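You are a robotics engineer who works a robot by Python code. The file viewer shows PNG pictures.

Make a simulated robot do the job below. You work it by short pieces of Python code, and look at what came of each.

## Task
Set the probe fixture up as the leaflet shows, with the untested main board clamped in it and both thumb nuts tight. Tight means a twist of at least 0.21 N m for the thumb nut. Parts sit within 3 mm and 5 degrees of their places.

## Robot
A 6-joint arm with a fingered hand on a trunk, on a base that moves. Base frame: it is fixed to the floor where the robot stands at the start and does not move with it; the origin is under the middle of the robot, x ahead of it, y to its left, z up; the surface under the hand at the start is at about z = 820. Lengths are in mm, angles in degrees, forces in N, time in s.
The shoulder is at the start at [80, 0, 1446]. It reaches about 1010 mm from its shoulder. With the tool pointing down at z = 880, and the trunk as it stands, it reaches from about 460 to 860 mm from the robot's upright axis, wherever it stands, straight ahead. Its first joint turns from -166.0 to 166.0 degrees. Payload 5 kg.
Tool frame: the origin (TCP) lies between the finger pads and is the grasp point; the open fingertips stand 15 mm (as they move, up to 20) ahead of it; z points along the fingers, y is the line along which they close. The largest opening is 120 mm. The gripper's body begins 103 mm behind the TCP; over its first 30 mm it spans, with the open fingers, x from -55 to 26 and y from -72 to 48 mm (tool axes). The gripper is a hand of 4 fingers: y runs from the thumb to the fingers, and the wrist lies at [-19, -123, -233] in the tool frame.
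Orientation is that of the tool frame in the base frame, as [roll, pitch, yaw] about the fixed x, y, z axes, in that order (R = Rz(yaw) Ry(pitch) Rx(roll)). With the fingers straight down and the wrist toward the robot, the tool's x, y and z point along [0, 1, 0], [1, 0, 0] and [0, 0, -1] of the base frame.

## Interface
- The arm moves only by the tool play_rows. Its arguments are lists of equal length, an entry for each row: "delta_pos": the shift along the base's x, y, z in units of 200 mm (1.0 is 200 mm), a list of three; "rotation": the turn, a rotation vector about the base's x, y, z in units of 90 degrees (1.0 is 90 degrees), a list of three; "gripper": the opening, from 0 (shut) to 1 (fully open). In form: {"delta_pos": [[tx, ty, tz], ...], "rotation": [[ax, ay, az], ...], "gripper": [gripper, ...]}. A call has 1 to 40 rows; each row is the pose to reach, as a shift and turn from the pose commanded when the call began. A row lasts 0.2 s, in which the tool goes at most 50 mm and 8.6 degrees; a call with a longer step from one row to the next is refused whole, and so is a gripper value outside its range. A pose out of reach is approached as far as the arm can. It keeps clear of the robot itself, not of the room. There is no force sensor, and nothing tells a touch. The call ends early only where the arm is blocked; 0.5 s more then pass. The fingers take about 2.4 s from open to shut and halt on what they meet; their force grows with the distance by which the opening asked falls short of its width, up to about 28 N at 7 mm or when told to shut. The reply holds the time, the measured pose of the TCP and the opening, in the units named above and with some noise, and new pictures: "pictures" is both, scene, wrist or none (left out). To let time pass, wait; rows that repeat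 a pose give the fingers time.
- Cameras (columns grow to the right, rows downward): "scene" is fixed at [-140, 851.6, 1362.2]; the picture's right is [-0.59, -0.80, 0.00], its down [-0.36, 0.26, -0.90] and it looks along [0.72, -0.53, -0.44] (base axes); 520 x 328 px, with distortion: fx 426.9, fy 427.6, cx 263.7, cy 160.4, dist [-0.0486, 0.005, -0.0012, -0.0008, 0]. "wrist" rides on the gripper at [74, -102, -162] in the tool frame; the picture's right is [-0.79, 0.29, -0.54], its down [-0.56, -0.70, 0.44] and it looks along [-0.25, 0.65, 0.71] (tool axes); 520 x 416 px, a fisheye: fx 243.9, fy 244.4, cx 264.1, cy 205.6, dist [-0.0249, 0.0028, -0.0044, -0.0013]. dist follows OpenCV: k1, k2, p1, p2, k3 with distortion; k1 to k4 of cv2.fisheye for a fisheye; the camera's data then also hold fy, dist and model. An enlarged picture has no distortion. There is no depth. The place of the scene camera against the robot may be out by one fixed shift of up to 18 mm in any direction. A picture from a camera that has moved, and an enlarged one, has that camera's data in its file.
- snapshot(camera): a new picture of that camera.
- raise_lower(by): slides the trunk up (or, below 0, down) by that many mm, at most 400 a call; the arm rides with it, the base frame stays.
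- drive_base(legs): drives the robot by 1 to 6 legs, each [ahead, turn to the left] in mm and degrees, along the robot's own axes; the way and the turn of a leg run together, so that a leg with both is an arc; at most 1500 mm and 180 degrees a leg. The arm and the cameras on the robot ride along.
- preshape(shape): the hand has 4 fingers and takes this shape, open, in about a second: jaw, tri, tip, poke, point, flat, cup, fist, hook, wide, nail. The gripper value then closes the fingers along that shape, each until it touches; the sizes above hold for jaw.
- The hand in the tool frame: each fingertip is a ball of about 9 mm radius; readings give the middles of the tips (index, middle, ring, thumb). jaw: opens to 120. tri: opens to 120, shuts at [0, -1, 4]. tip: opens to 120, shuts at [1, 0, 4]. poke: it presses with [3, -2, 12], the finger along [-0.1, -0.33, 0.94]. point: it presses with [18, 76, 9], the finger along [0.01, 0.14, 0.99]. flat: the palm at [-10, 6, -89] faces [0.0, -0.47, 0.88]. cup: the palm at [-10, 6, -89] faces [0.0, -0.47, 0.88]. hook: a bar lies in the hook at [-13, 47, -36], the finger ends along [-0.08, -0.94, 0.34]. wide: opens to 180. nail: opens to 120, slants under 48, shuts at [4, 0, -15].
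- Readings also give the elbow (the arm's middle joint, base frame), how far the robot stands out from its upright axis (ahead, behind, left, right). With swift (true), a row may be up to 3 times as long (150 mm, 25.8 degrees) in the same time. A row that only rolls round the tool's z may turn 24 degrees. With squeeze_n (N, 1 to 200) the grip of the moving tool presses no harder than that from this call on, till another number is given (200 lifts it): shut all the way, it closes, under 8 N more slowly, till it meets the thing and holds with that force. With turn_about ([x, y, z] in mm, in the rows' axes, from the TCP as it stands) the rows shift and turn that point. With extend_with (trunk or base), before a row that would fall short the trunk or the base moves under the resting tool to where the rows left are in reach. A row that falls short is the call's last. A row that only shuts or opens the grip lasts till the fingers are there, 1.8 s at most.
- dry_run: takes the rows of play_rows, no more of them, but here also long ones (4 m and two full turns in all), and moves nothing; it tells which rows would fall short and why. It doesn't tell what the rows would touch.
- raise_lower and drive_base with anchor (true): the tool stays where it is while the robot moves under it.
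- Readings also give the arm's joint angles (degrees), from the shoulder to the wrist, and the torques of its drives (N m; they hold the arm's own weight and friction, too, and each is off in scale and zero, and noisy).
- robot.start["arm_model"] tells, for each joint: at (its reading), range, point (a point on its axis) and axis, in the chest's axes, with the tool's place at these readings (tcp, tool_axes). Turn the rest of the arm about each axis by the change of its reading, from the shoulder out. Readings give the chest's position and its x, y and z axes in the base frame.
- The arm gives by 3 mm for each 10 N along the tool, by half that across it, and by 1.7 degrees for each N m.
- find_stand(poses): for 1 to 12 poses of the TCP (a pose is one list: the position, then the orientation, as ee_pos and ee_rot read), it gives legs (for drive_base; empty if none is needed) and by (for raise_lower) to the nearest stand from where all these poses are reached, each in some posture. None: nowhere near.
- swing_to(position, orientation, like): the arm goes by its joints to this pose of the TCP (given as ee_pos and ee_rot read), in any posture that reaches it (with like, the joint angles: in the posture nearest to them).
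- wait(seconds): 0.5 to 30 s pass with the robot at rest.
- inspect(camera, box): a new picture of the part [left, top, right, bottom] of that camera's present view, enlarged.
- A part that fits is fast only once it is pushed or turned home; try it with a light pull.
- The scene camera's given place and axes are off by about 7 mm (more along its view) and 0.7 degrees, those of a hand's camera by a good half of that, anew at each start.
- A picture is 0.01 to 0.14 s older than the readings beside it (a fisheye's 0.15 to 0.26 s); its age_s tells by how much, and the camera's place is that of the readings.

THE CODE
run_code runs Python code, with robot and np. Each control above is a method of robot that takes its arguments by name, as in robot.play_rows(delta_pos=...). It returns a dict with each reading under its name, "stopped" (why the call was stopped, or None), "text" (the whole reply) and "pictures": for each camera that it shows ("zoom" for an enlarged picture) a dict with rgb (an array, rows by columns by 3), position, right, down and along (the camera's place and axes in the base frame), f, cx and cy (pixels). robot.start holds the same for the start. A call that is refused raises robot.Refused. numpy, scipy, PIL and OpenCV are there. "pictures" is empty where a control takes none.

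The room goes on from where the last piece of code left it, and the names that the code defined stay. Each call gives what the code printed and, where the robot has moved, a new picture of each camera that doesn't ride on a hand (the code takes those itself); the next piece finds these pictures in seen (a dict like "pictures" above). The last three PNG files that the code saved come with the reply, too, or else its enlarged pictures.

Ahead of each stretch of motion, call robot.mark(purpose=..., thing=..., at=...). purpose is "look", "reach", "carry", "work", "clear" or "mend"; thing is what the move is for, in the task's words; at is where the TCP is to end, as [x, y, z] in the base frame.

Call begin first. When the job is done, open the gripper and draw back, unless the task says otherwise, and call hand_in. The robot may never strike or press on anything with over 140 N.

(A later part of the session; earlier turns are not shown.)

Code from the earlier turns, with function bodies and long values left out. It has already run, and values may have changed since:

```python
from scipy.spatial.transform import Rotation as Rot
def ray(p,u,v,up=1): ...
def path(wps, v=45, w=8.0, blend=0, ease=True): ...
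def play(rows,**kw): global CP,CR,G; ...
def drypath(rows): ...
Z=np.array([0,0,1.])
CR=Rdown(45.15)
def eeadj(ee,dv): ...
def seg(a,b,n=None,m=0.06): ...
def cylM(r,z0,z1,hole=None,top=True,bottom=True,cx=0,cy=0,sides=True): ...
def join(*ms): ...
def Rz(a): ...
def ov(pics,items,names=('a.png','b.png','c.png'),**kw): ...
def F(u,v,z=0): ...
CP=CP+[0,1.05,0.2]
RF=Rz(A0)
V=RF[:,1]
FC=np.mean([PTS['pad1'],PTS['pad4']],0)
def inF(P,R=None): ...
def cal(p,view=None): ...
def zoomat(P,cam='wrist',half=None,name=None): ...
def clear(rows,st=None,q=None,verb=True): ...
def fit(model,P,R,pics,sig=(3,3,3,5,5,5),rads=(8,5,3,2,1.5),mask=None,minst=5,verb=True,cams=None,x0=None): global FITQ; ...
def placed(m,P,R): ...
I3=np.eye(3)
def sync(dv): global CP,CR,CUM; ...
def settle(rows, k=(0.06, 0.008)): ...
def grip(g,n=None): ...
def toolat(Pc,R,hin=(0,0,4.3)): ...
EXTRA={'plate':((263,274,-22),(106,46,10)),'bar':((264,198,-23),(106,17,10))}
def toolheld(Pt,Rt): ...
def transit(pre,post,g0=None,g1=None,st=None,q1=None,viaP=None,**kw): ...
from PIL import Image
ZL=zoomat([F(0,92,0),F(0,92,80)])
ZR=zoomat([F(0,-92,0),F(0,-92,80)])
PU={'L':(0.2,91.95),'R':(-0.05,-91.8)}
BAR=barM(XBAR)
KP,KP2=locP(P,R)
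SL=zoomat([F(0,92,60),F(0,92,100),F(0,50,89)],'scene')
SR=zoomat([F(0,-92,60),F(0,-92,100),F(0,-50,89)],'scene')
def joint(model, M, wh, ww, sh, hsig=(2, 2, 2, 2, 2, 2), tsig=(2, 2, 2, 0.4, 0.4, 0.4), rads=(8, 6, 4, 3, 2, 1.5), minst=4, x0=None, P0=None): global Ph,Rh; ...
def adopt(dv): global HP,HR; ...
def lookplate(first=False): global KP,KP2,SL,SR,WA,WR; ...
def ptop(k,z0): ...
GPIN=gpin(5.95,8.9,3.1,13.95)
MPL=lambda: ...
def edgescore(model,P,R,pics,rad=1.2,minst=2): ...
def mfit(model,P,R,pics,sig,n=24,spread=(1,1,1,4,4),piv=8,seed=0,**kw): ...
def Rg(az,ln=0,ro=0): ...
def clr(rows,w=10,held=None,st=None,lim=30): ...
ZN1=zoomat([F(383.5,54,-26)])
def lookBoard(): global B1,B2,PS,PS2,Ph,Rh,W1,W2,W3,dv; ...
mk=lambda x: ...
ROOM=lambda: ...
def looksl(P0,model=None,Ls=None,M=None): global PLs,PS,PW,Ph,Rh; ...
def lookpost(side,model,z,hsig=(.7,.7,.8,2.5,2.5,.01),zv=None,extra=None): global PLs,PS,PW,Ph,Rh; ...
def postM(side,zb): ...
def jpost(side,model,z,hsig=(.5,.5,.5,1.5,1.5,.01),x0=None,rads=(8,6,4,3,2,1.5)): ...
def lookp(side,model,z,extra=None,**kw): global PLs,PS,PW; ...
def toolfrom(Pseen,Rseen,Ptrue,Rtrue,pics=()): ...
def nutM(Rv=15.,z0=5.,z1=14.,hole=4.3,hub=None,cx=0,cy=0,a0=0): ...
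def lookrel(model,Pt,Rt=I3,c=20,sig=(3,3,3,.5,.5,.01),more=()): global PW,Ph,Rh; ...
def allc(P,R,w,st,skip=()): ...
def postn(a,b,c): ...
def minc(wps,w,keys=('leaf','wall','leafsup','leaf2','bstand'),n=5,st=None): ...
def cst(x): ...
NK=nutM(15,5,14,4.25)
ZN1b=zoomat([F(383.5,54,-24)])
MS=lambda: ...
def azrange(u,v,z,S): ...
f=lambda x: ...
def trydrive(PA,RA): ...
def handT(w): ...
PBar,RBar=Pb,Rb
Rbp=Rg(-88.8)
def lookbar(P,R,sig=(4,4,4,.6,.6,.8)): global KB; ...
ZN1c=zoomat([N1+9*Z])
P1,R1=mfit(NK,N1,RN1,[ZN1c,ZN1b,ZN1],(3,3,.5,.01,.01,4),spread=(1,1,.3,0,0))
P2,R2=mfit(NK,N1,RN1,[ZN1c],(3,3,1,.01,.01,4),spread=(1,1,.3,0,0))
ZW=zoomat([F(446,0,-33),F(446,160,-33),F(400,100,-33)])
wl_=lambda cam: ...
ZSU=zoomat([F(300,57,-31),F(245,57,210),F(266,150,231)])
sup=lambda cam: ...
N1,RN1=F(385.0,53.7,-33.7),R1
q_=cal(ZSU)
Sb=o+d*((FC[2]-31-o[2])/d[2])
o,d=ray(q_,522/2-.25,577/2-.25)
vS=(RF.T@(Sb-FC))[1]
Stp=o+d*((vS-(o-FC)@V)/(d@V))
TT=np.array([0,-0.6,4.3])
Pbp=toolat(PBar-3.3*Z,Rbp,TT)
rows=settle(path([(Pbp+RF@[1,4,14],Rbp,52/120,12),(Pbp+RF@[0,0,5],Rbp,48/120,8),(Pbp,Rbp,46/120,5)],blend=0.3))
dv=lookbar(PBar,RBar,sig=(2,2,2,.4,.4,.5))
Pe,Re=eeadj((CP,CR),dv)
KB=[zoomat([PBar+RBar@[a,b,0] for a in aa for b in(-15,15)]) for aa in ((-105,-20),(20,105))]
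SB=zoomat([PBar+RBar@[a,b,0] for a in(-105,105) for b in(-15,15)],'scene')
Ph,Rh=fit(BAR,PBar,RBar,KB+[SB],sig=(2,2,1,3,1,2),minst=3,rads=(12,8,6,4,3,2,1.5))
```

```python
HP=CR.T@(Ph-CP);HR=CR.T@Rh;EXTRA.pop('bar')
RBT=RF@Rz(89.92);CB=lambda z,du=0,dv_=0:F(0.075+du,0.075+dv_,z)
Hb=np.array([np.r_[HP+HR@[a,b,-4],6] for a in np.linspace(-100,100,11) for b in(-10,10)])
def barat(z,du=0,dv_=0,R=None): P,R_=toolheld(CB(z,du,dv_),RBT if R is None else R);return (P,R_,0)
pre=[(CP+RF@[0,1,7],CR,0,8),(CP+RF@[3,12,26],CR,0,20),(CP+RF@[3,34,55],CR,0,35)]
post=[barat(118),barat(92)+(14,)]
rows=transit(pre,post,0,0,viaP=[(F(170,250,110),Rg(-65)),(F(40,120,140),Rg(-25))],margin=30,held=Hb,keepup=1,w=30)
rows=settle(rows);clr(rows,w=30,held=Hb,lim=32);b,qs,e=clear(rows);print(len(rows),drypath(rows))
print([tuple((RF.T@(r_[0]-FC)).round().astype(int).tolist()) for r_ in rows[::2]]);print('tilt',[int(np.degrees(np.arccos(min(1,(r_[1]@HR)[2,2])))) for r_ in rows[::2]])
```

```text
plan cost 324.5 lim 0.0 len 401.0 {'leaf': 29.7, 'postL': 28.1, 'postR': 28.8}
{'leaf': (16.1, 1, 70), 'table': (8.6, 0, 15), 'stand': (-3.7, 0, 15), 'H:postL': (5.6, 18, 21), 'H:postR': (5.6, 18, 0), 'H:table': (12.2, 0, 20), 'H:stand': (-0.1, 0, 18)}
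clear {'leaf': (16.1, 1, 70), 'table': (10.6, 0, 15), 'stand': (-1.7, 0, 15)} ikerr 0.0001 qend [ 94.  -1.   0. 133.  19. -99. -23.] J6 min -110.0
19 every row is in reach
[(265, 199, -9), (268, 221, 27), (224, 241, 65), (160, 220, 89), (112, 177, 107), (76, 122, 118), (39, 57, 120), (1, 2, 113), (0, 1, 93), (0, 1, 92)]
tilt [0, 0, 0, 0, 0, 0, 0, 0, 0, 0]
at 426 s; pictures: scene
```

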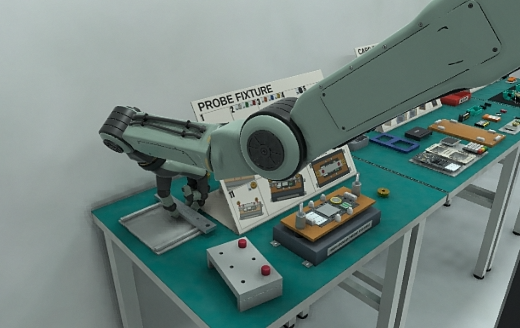

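```python
post=[barat(120),barat(98)+(14,)]
rows=settle(transit(pre,post,0,0,viaP=[(F(170,250,110),Rg(-65)),(F(40,120,140),Rg(-25))],margin=30,held=Hb,keepup=1,w=30));clr(rows,w=30,held=Hb,lim=20)
robot.mark(purpose='carry',thing='clamp bar',at=[float(x) for x in barat(58.1)[0]])
play(rows)
s=robot.snapshot(camera='wrist');Image.fromarray(np.asarray(s['pictures']['wrist']['rgb']).astype(np.uint8)).resize((1040,832)).save('c.png')
P,R=CP+CR@HP,CR@HR
SB=zoomat([P+R@[a,b,0] for a in(-105,105) for b in(-15,15)]+[F(0,92,50)],'scene');ov([SB],[(BAR,P,R)])
```

```text
plan cost 324.5 lim 0.0 len 401.0 {'leaf': 29.7, 'postL': 29.6, 'postR': 30.4}
{'leaf': (16.1, 1, 70), 'table': (8.5, 0, 15), 'stand': (-3.8, 0, 15), 'H:postL': (9.8, 18, 21), 'H:postR': (9.9, 18, 0), 'H:table': (12.1, 0, 20), 'H:stand': (-0.2, 0, 18)}
t 430.1 stop None pos [414.2, 263.6, 952.9] err [-1.49 -1.97 -0.22] rerr [ 0.19 -0.44 -0.33] w 24.4
  q [94.7, -0.4, 0.0, 133.3, 19.0, -99.4, -22.9] tq [-2.24, 12.67, 0.92, 10.55, 0.65, 1.24, 0.23] chest [-15.7, 294.8, 1390.1] tips [[10.8, 20.7, 5.0], [-11.1, 20.9, 4.1], [-32.4, -5.1, -77.7], [0.5, -21.6, 3.3]]
at 430 s; pictures: scene, c.png, a.png
```

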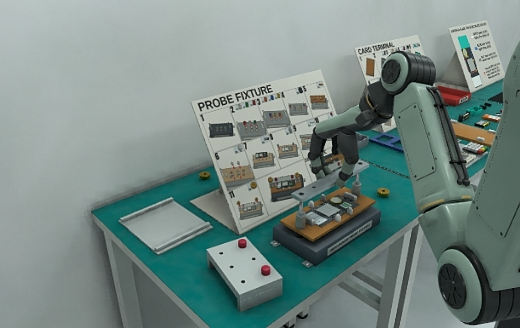

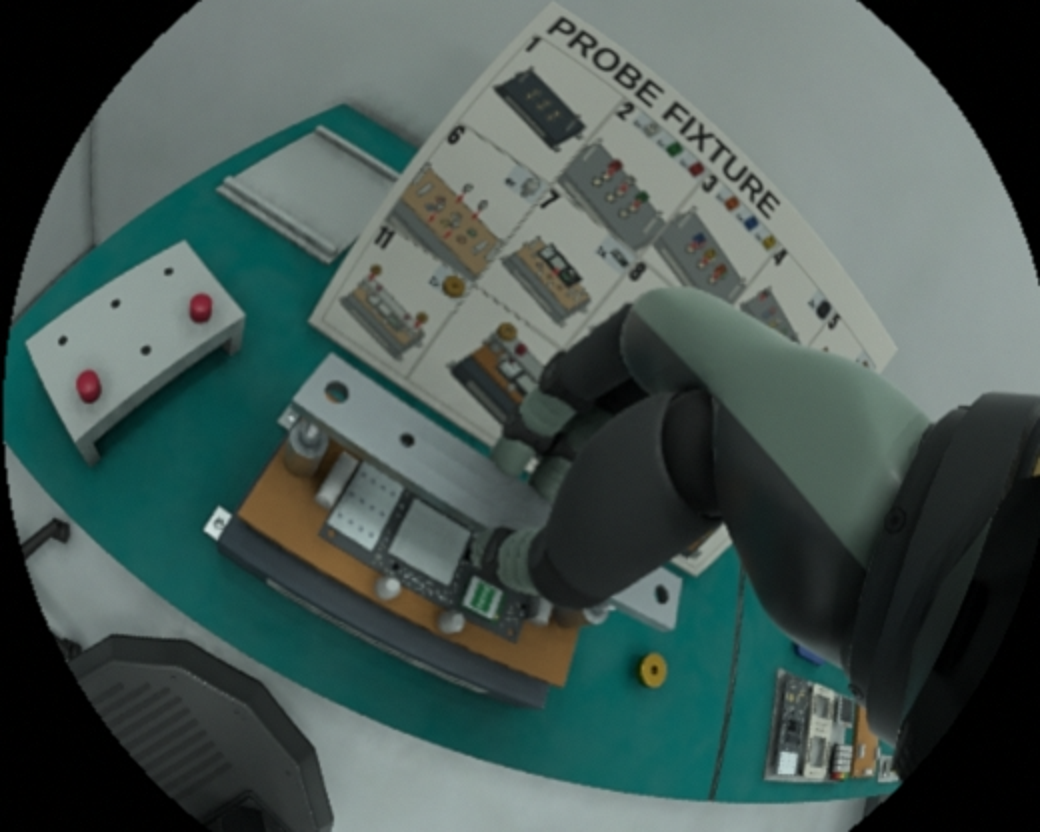

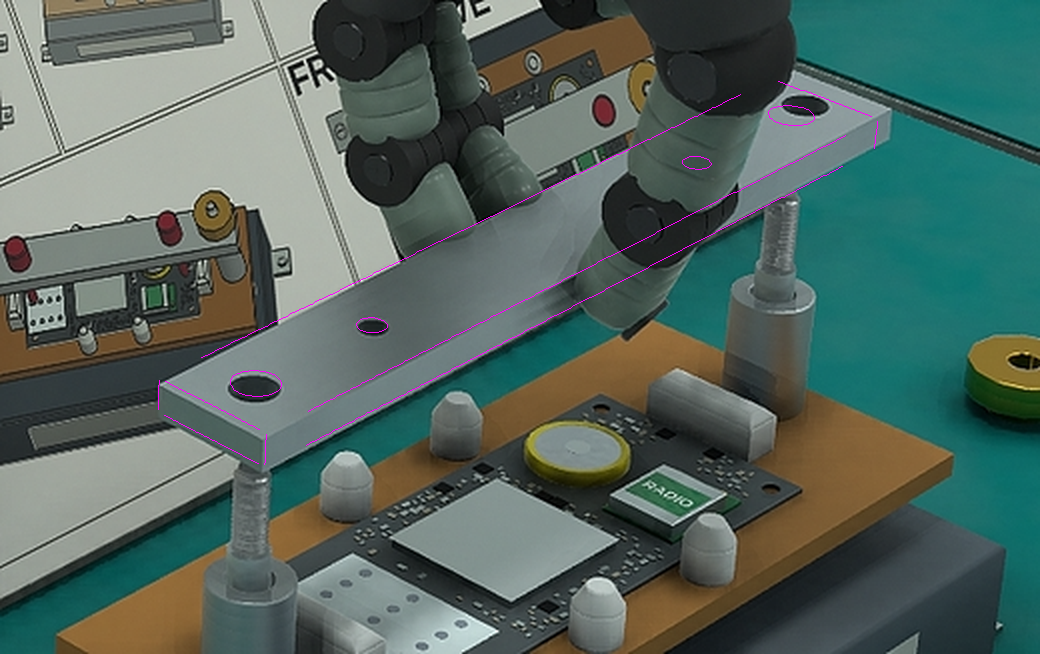

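```python
def roomB(zb):
    Ms=[MPL()]
    for k in 'LR':
        cx,cy=PU[k];Ms.append(placed(cylM(10,20.1,50.1,top=zb>62,cx=cx,cy=cy),FC,RF))
        if zb>84: Ms.append(placed(ptop(k,58),FC,RF))
        elif zb<69: Ms.append(placed(ptop(k,max(zb+9,59)),FC,RF))
    return join(*Ms)
def lookbar2(hsig=(1,1,1,1.5,1.5,1.5),rads=(14,12,10,8,6,4,3,2,1.5),x0=None):
    global ZL,ZR,SL,SR,KP
    P,R=CP+CR@HP,CR@HR;z=P[2]-FC[2]
    KP=zoomat([P+R@[a,b,0] for a in(10,105) for b in(-15,15)])
    ZL=zoomat([F(0,92,20),F(0,105,z),F(0,80,78)]);ZR=zoomat([F(0,-92,20),F(0,-105,z),F(0,-80,78)]);WA=zoomat([F(-45,105,20),F(-45,0,20)]);WA2=zoomat([F(-45,-105,20),F(-45,0,20)])
    SL=zoomat([F(0,92,z-25),F(0,92,z+10),F(0,50,z)],'scene');SR=zoomat([F(0,-92,z-25),F(0,-92,z+10),F(0,-50,z)],'scene')
    M=roomB(z-8);dv=joint(BAR,M,[KP,ZL,ZR],[ZL,ZR,WA,WA2],[SL,SR],hsig=hsig,rads=rads,minst=3,x0=x0)
    for s,k in((1,'L'),(-1,'R')): print(k,(RF.T@(Ph+Rh@[91.9*s,0,-8]-FC)-[*PU[k],0]).round(2))
    print('roll',round(float((RF.T@Rh[:,2])[0]*57.3),2))
    ov([SR,ZL,ZR],[(BAR,Ph,Rh),(M,np.zeros(3),I3)]);return dv
dv=lookbar2(rads=(20,16,12,10,8,6,4,3,2,1.5))
```

```text
tool [ 0.71 -3.67 -0.61 -0.09 -0.57 -0.43] in hand [ 0.67  0.57  0.25  0.53 -1.74  0.97] sd [0.07 0.11 0.08 0.06 0.06 0.03 0.05 0.06 0.1  0.12 0.08 0.04] n [460, 239, 201, 170, 169, 273, 295, 575, 570] inl 0.92
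seen uvz [ 0.98 -2.99 97.15] rot [-1.48  1.47 88.5 ]
L [ 3.17 -3.38 86.13]
R [-1.35 -3.27 92.17]
roll 0.01
at 430 s; pictures: a.png, b.png, c.png
```

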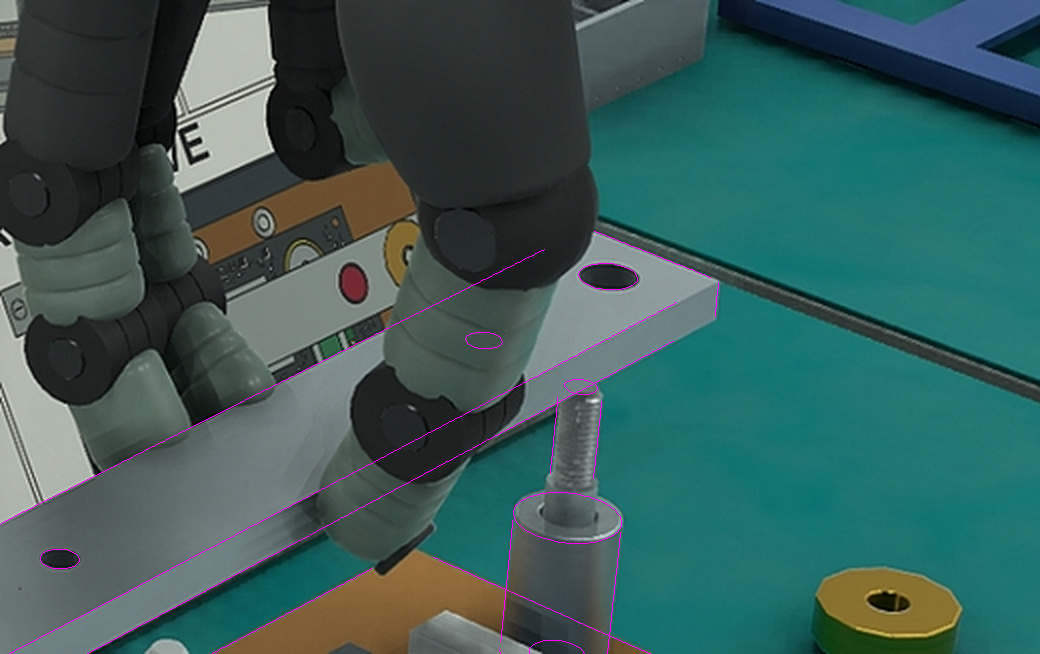

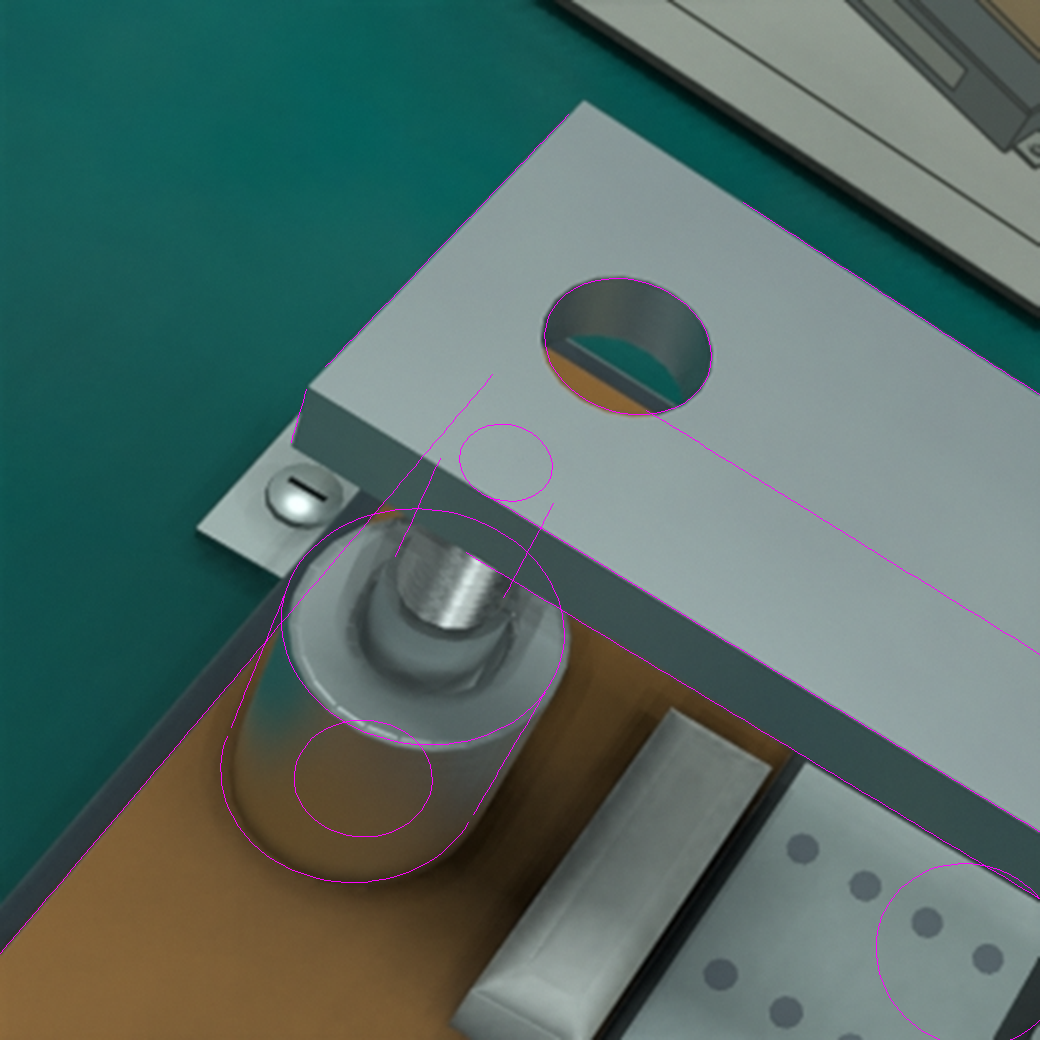

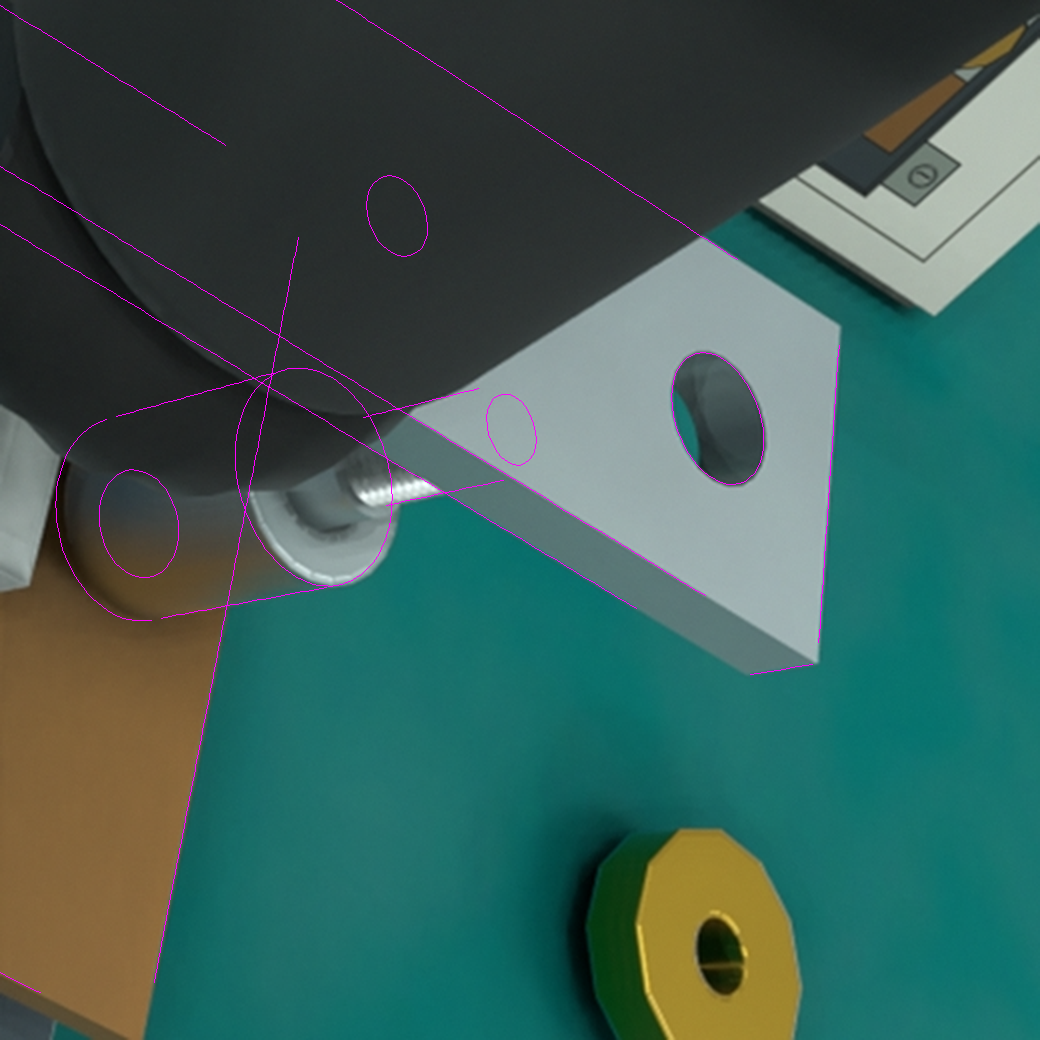

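```python
adopt(dv)
play(settle(path([barat(89)+(4,)],w=1.0)))
dv=lookbar2(hsig=(.5,.5,.5,.7,.7,.7),rads=(10,8,6,4,3,2,1.5))
```

```text
t 431.5 stop None pos [414.3, 266.0, 944.8] err [-0.88  1.17  0.43] rerr [0.17 0.32 0.51] w 24.8
  q [95.8, -0.5, 0.0, 131.6, 21.8, -99.3, -24.1] tq [-2.2, 13.46, 0.75, 10.42, 0.8, 1.06, 0.19] chest [-15.6, 294.8, 1390.1] tips [[10.8, 20.7, 5.0], [-11.1, 20.9, 4.1], [-32.4, -5.1, -77.7], [0.5, -21.6, 3.3]]
tool [ 1.56  0.05 -1.41  0.15 -0.02  0.5 ] in hand [-0.15  0.16  0.02  0.16  0.07  0.04] sd [0.11 0.12 0.12 0.08 0.09 0.04 0.05 0.06 0.1  0.12 0.08 0.05] n [469, 256, 192, 103, 67, 272, 204, 569, 514] inl 0.93
seen uvz [ 1.8  -0.18 87.57] rot [ 0.27 -0.06 90.38]
L [ 0.96 -0.2  79.9 ]
R [ 2.45 -0.25 79.23]
roll 0.13
at 432 s; pictures: scene, a.png, b.png, c.png
```

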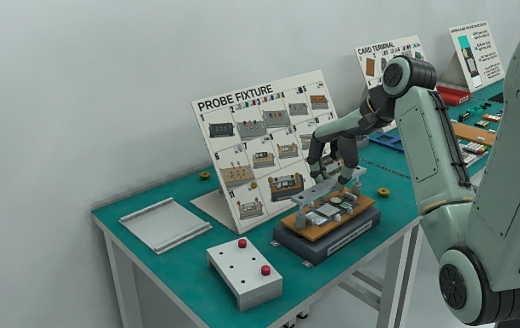

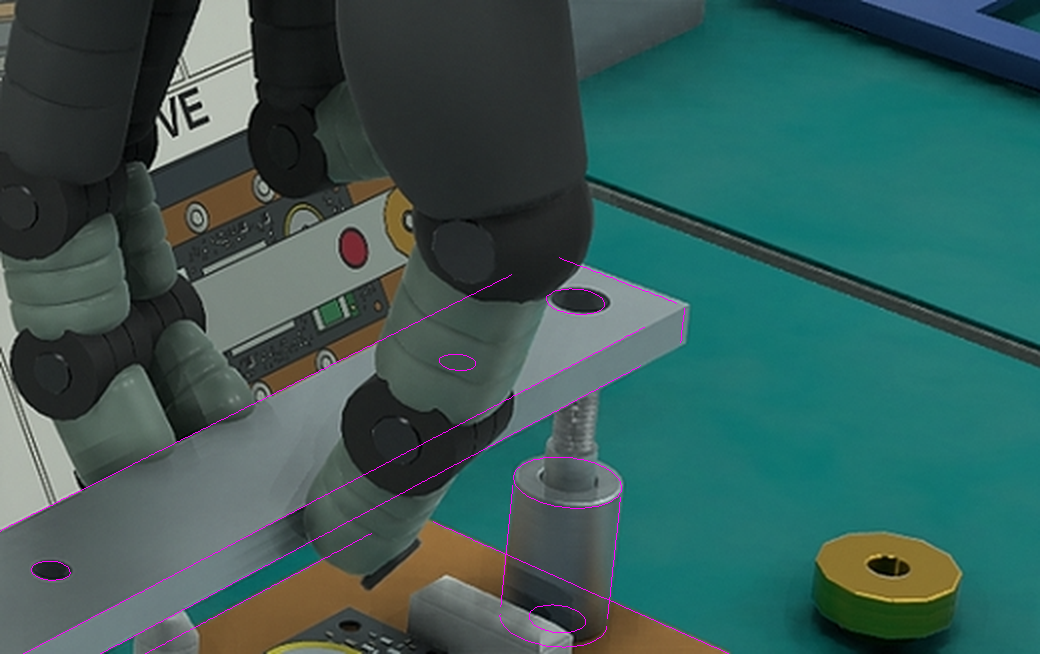

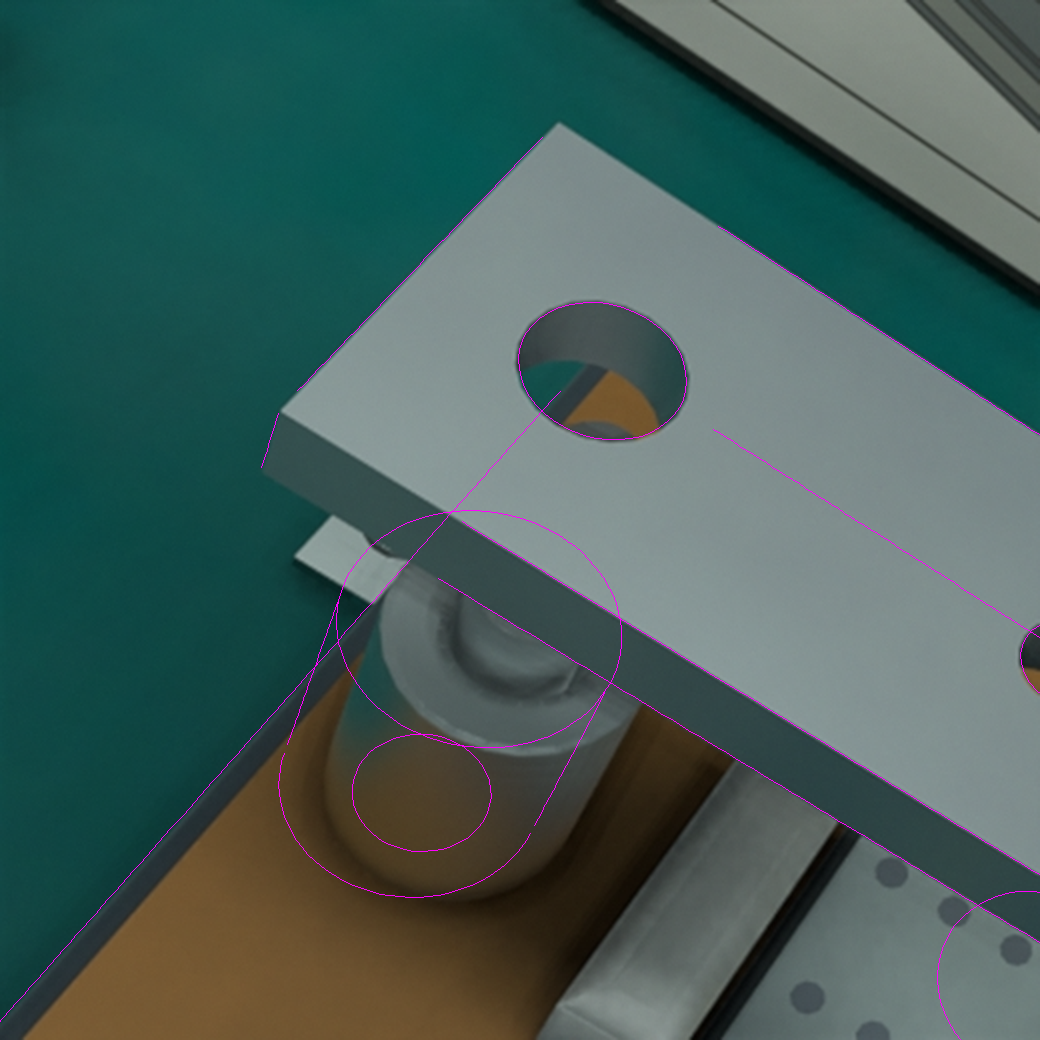

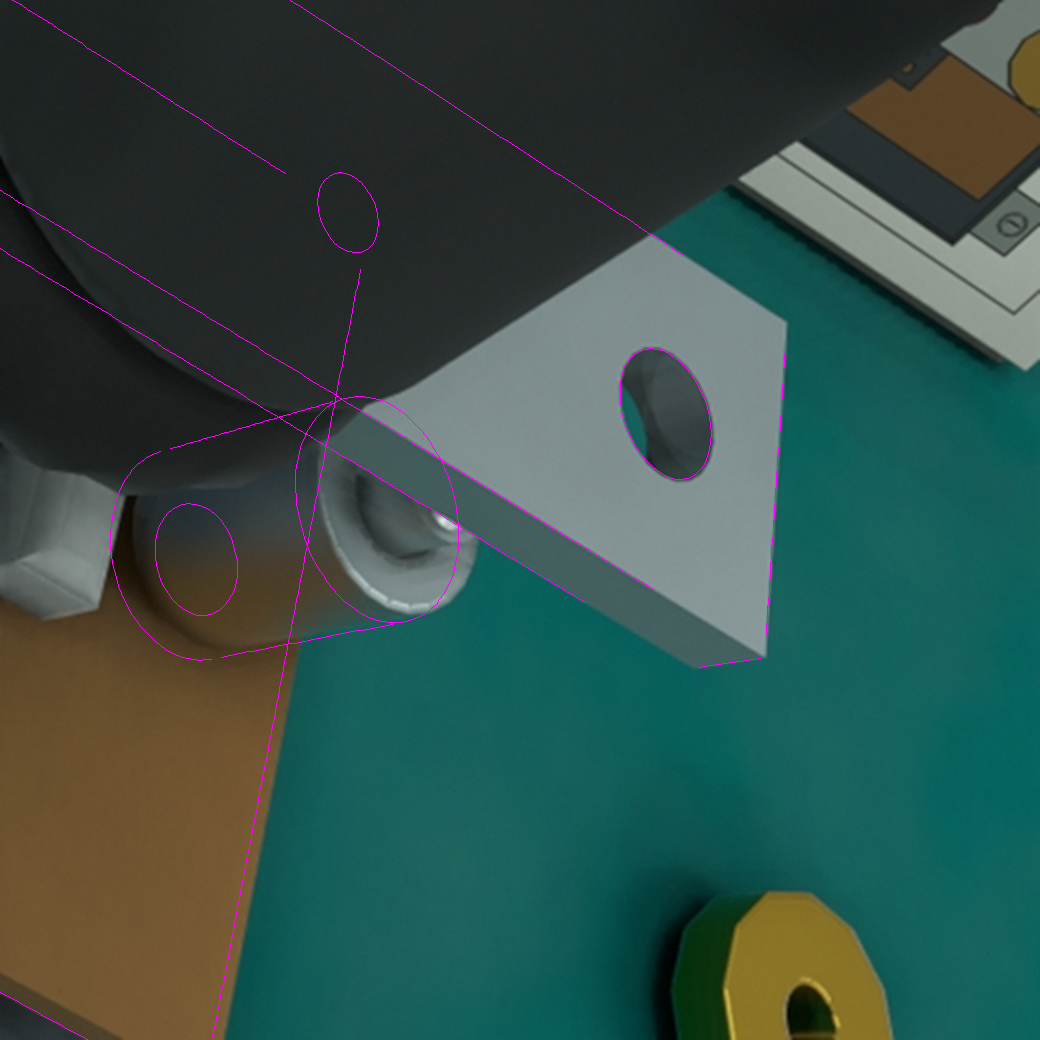

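```python
import io,contextlib
def mjoint(model,M,wh,ww,sh,starts,**kw):
    global Ph,Rh
    out=[]
    for s in starts:
        with contextlib.redirect_stdout(io.StringIO()): dv=joint(model,M,wh,ww,sh,x0=np.r_[s,np.zeros(12-len(s))],**kw)
        sc=edgescore(M,np.zeros(3),I3,ww)+edgescore(model,Ph,Rh,list(wh)+list(sh));out.append((sc,dv.copy(),Ph.copy(),Rh.copy()))
    out.sort(key=lambda o:-o[0]);print([(round(o[0]),o[1][:3].round(1).tolist()) for o in out[:5]]);_,dv,Ph,Rh=out[0]
    for p in list(wh)+list(ww): p['dv']=dv
    print('tool',dv.round(2),'seen',inF(Ph,Rh));return dv
STARTS=[np.array([a,b,0.]) for a in(-1.5,0,1.5) for b in(-2,0,2)]
def lookbar2(hsig=(.5,.5,.5,.7,.7,.7),rads=(8,6,4,3,2,1.5),new=True):
    global ZL,ZR,SL,SR,KP,WA,WA2
    P,R=CP+CR@HP,CR@HR;z=P[2]-FC[2]
    KP=zoomat([P+R@[a,b,0] for a in(10,105) for b in(-15,15)])
    ZL=zoomat([F(0,92,20),F(0,105,z),F(0,80,78)]);ZR=zoomat([F(0,-92,20),F(0,-105,z),F(0,-80,78)]);WA=zoomat([F(-45,105,20),F(-45,0,20)]);WA2=zoomat([F(-45,-105,20),F(-45,0,20)])
    SL=zoomat([F(0,92,z-25),F(0,92,z+10),F(0,50,z)],'scene');SR=zoomat([F(0,-92,z-25),F(0,-92,z+10),F(0,-50,z)],'scene')
    M=join(roomB(z-8),placed(GPIN,F(-36.5,-20.7,20.1),I3),placed(GPIN,F(-36.8,19.1,20.1),I3))
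    dv=mjoint(BAR,M,[KP,ZL,ZR],[ZL,ZR,WA,WA2],[SL,SR],STARTS,hsig=hsig,rads=rads,minst=3)
    for s,k in((1,'L'),(-1,'R')): print(k,(RF.T@(Ph+Rh@[91.9*s,0,-8]-FC)-[*PU[k],0]).round(2))
    print('roll',round(float((RF.T@Rh[:,2])[0]*57.3),2))
    ov([SR,ZL,ZR],[(BAR,Ph,Rh),(M,np.zeros(3),I3)]);return dv
dv=lookbar2()
```

```text
[(17538, [-0.5, 2.2, 0.1]), (17535, [-0.5, 2.2, 0.2]), (16068, [0.5, 2.0, -0.7]), (15406, [0.9, -0.2, -0.7]), (15405, [0.9, -0.2, -0.7])]
tool [-0.47  2.24  0.14  0.17  0.16  0.53] seen uvz [-0.05  2.14 89.21] rot [ 0.55  0.04 90.47]
L [-1.06  2.14 81.74]
R [ 0.7   2.09 80.68]
roll 0.38
at 432 s; pictures: a.png, b.png, c.png
```

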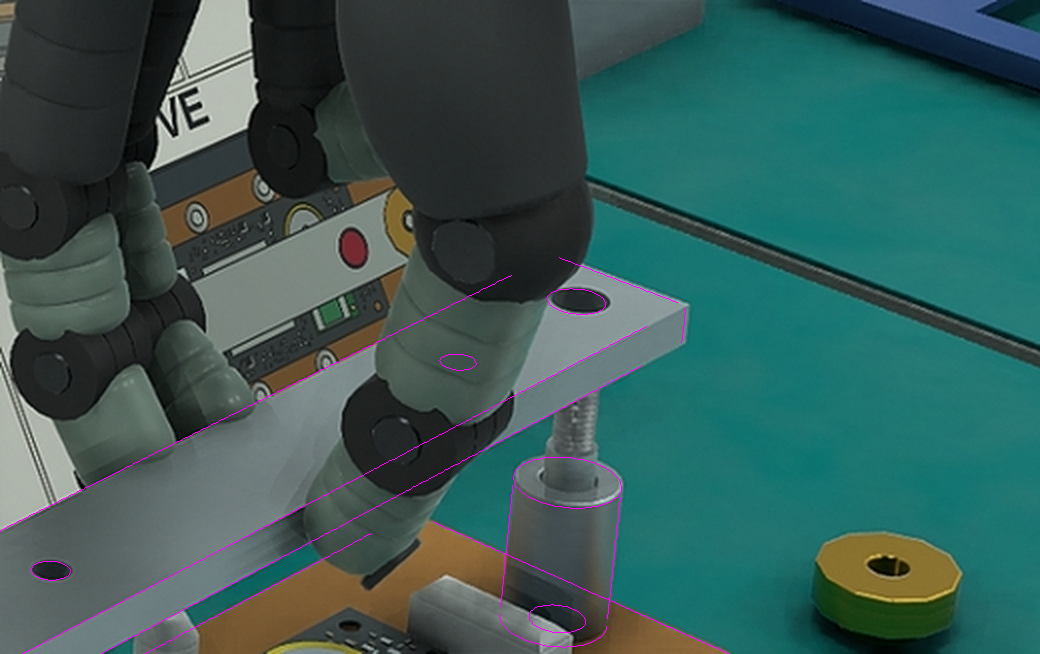

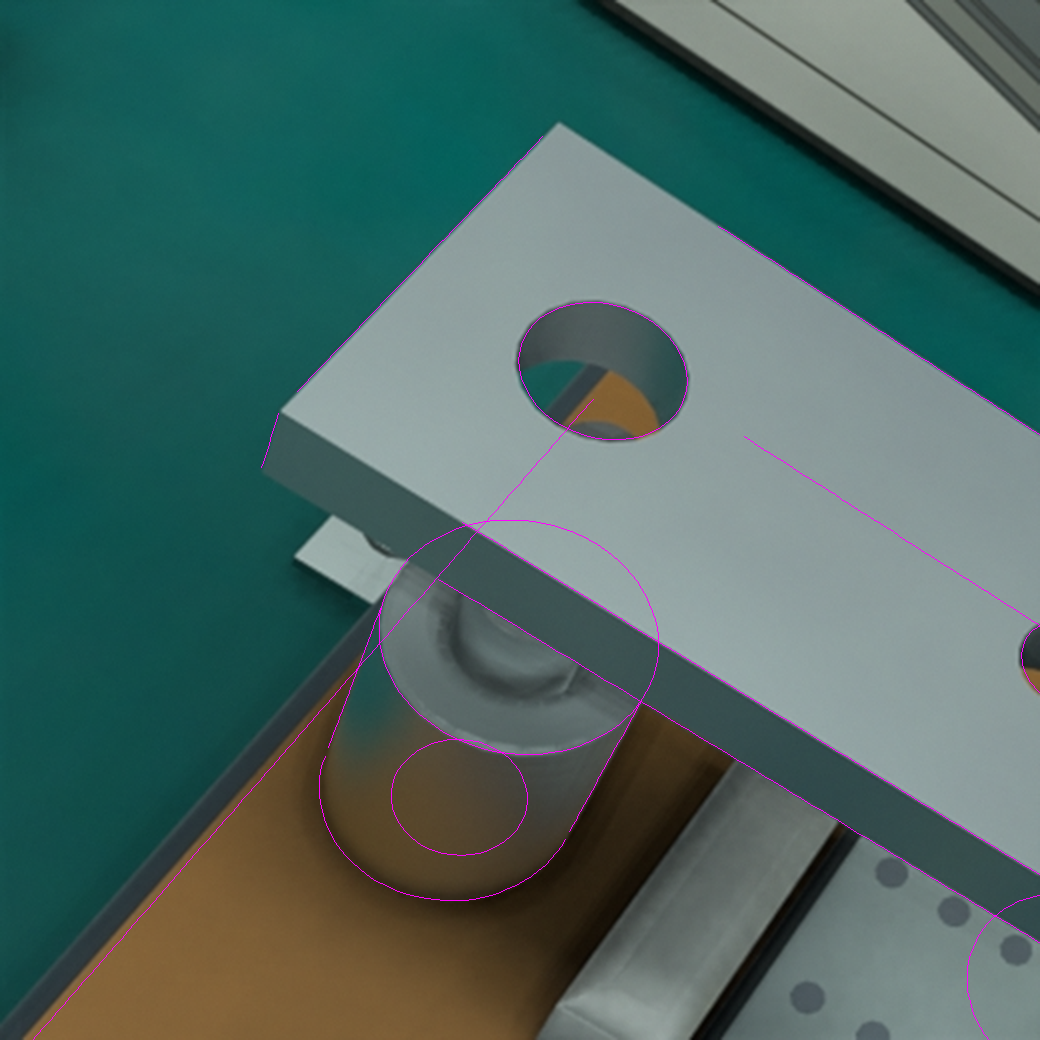

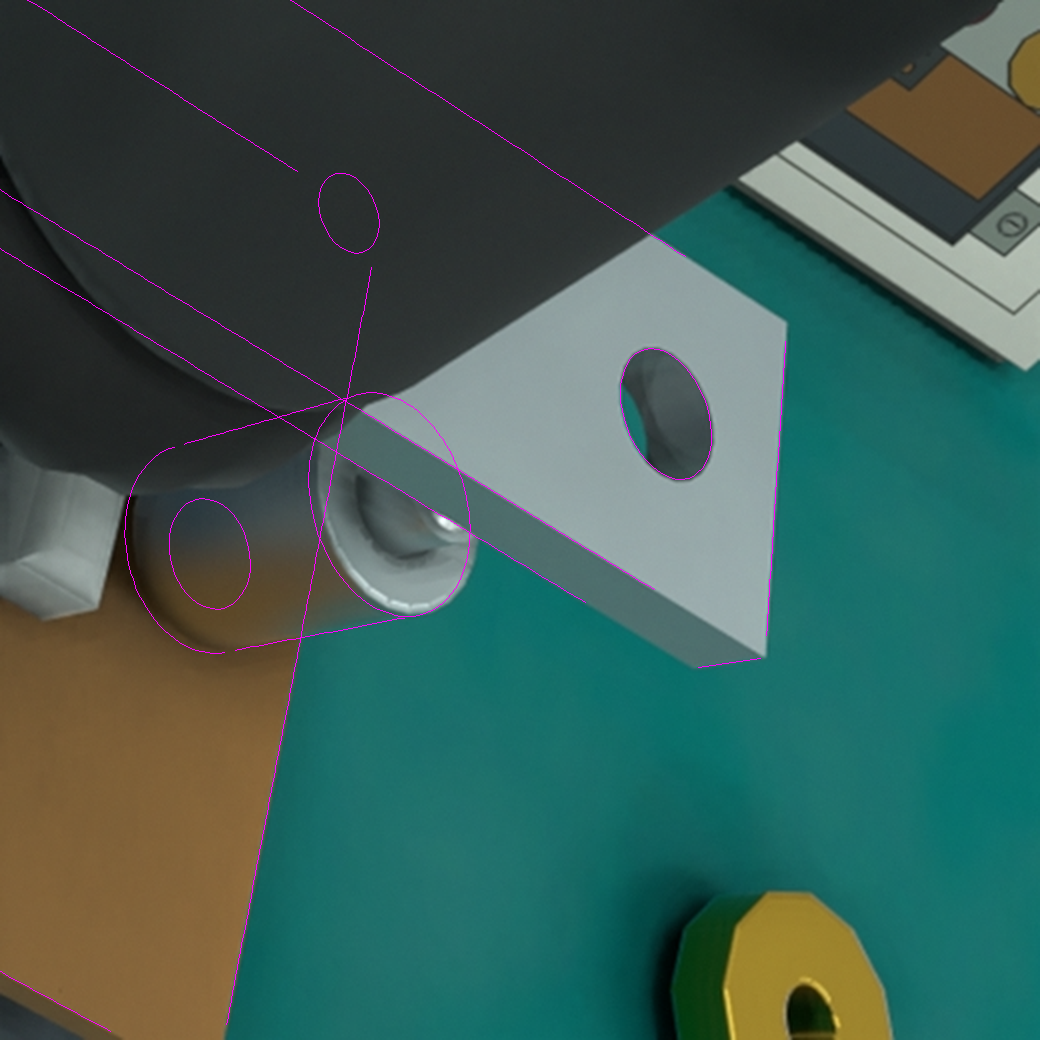

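```python
adopt(dv)
def barcorr(z,k=0.6,kr=0.6):
    P,R=CP+CR@HP,CR@HR;rv=Rot.from_matrix(RBT@R.T).as_rotvec();Rn_=Rot.from_rotvec(kr*rv).as_matrix()@R;T=CB(z);Pn_=np.r_[P[:2]+k*(T[:2]-P[:2]),T[2]];a,b=toolheld(Pn_,Rn_);return (a,b,0)
e=barcorr(86.8,0.55,0.6)
play(settle([(e[0]+1.5*Z,e[1],0),e]))
dv=lookbar2()
```

```text
t 432.4 stop None pos [415.0, 266.5, 941.1] err [ 0.1   0.56 -0.99] rerr [ 0.27  0.52 -0.39] w 24.7
  q [95.7, -0.8, 0.0, 131.4, 21.4, -98.6, -23.8] tq [-1.8, 12.72, 0.69, 10.69, 0.85, 1.08, 0.15] chest [-15.6, 294.9, 1390.1] tips [[10.8, 20.7, 5.0], [-11.1, 20.9, 4.1], [-32.4, -5.1, -77.7], [0.5, -21.6, 3.3]]
[(17539, [0.3, 0.5, 0.1]), (17537, [0.3, 0.5, 0.1]), (17531, [0.3, 0.5, 0.1]), (17521, [0.3, 0.5, 0.1]), (16266, [1.2, 0.4, -0.8])]
tool [ 0.31  0.52  0.09 -0.01  0.21 -0.36] seen uvz [ 0.44  1.52 86.78] rot [ 0.38  0.19 89.77]
L [ 0.56  1.49 78.97]
R [ 0.06  1.44 78.6 ]
roll 0.37
at 432 s; pictures: scene, a.png, b.png, c.png
```

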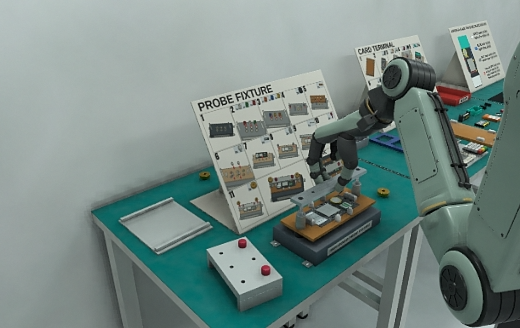

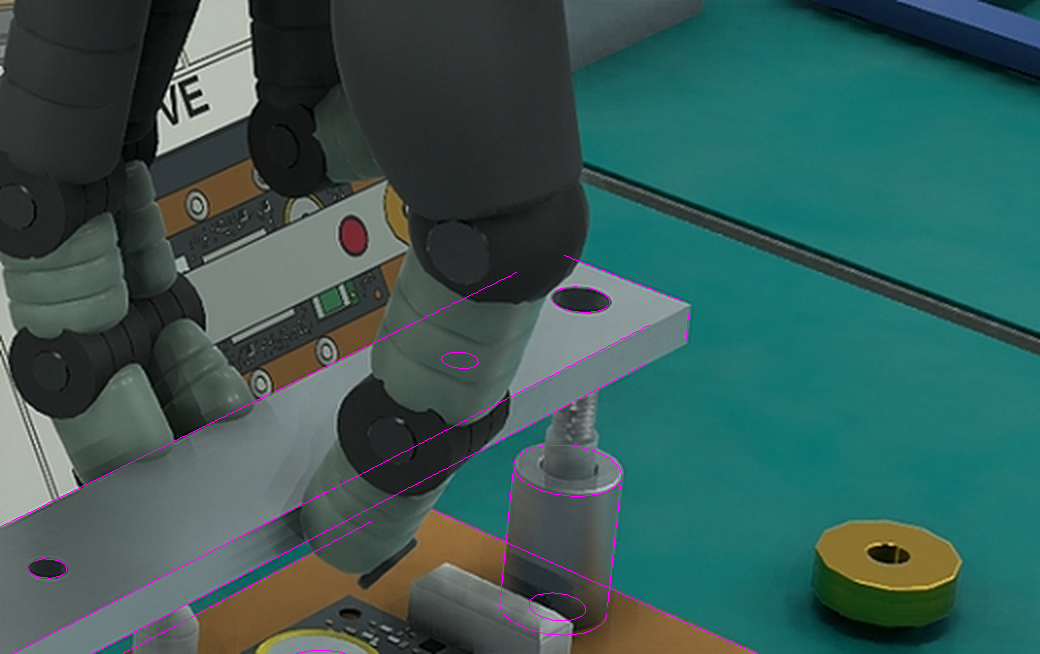

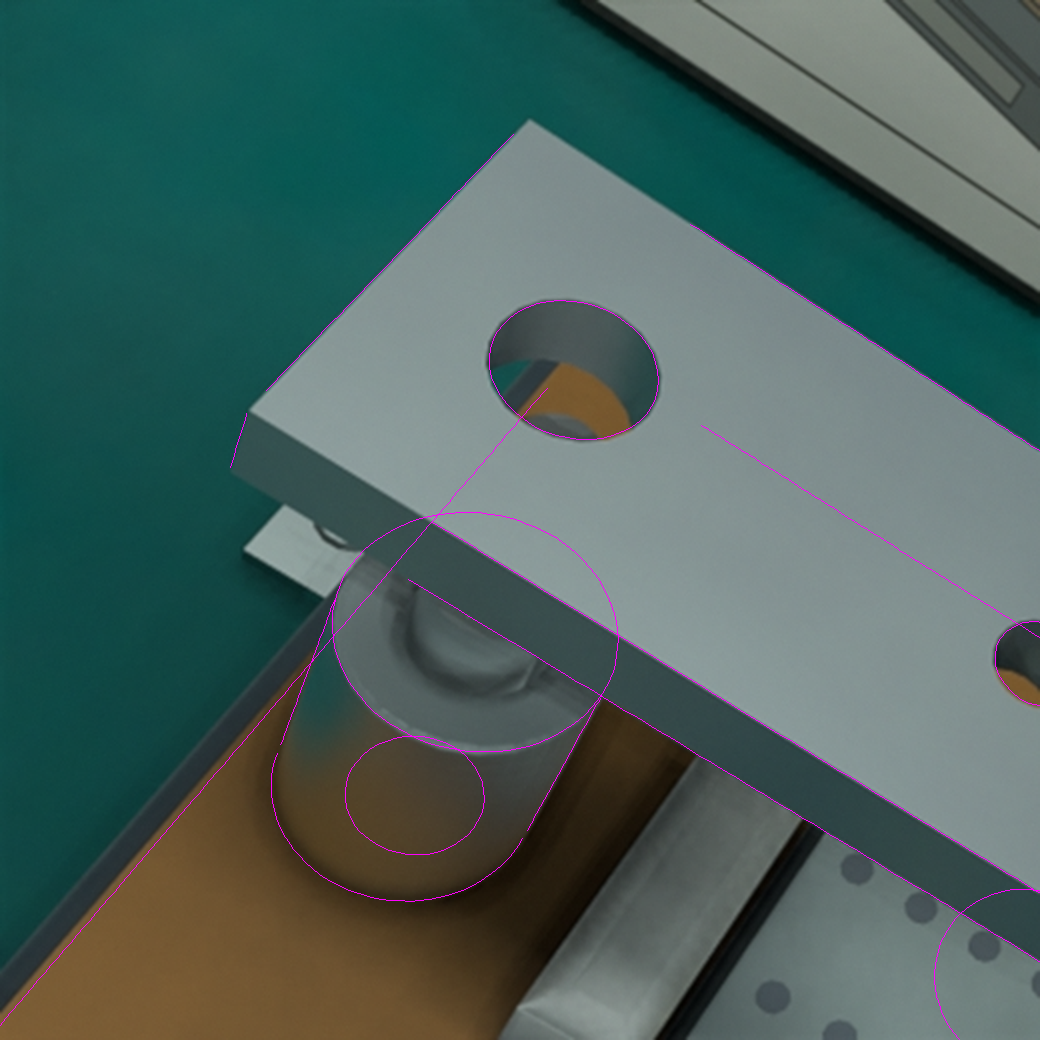

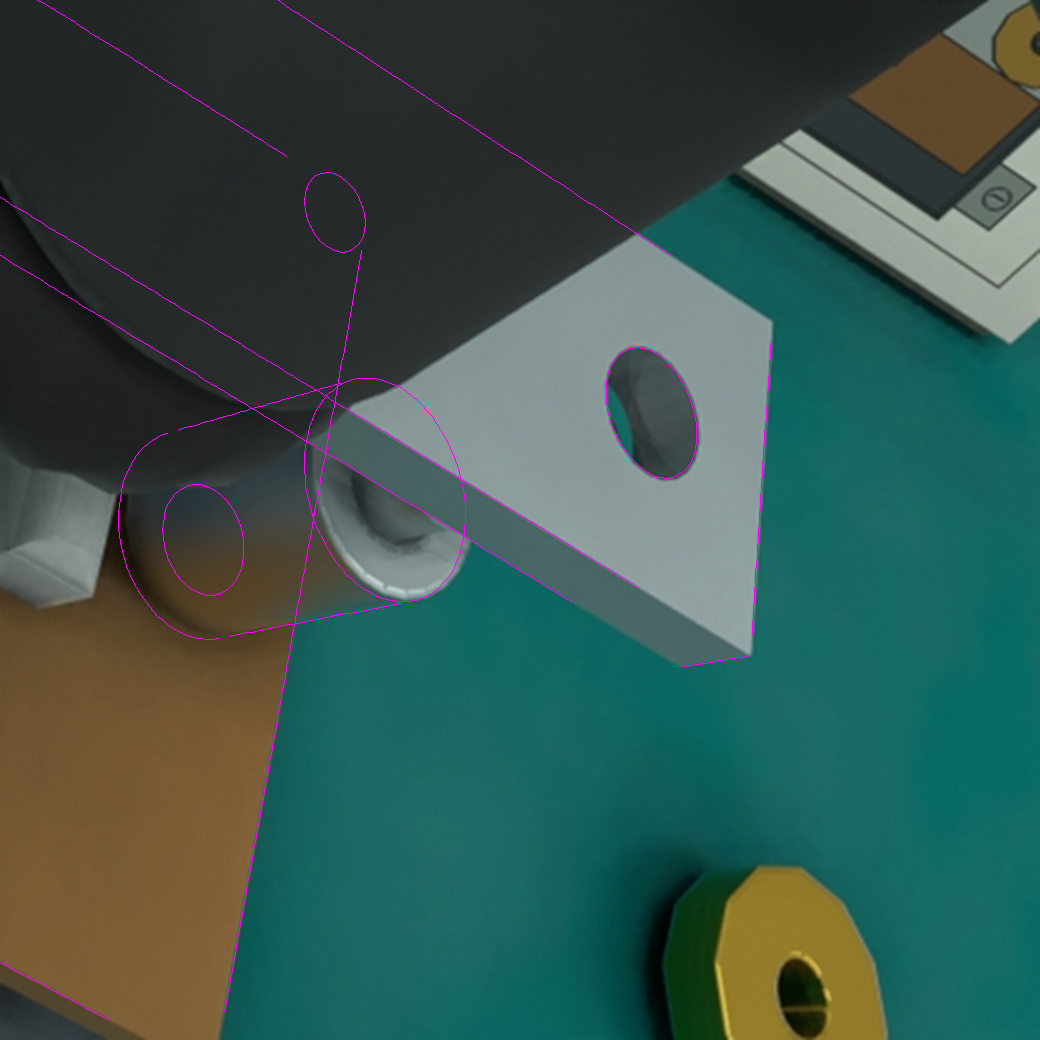

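```python
adopt(dv);e=barcorr(69.5,0.8,0.5)
rows=settle([(e[0]+dz*Z,e[1],0) for dz in (16.3,14.5,12,8,4,0)]);play(rows)
dv=lookbar2()
```

```text
t 434.1 stop None pos [413.7, 263.2, 925.6] err [-1.34 -2.09  0.7 ] rerr [-0.13  0.04  0.08] w 24.3
  q [96.1, -2.5, 0.0, 129.8, 21.4, -95.2, -25.6] tq [-1.93, 12.64, 0.75, 10.95, 0.82, 1.08, 0.19] chest [-15.6, 294.9, 1390.1] tips [[10.8, 20.7, 5.0], [-11.1, 20.9, 4.1], [-32.4, -5.1, -77.7], [0.1, -21.7, 3.4]]
[(16280, [-0.6, -1.6, -0.2]), (16190, [-0.6, -1.5, -0.2]), (16162, [-0.7, -1.5, -0.2]), (16158, [-0.7, -1.5, -0.2]), (14798, [0.3, -1.8, -0.7])]
tool [-0.61 -1.56 -0.21 -0.24 -0.05 -0.09] seen uvz [-0.64 -1.43 69.25] rot [ 0.28 -0.18 90.49]
L [-1.63 -1.45 61.73]
R [ 0.18 -1.49 60.78]
roll 0.07
at 434 s; pictures: scene, a.png, b.png, c.png
```

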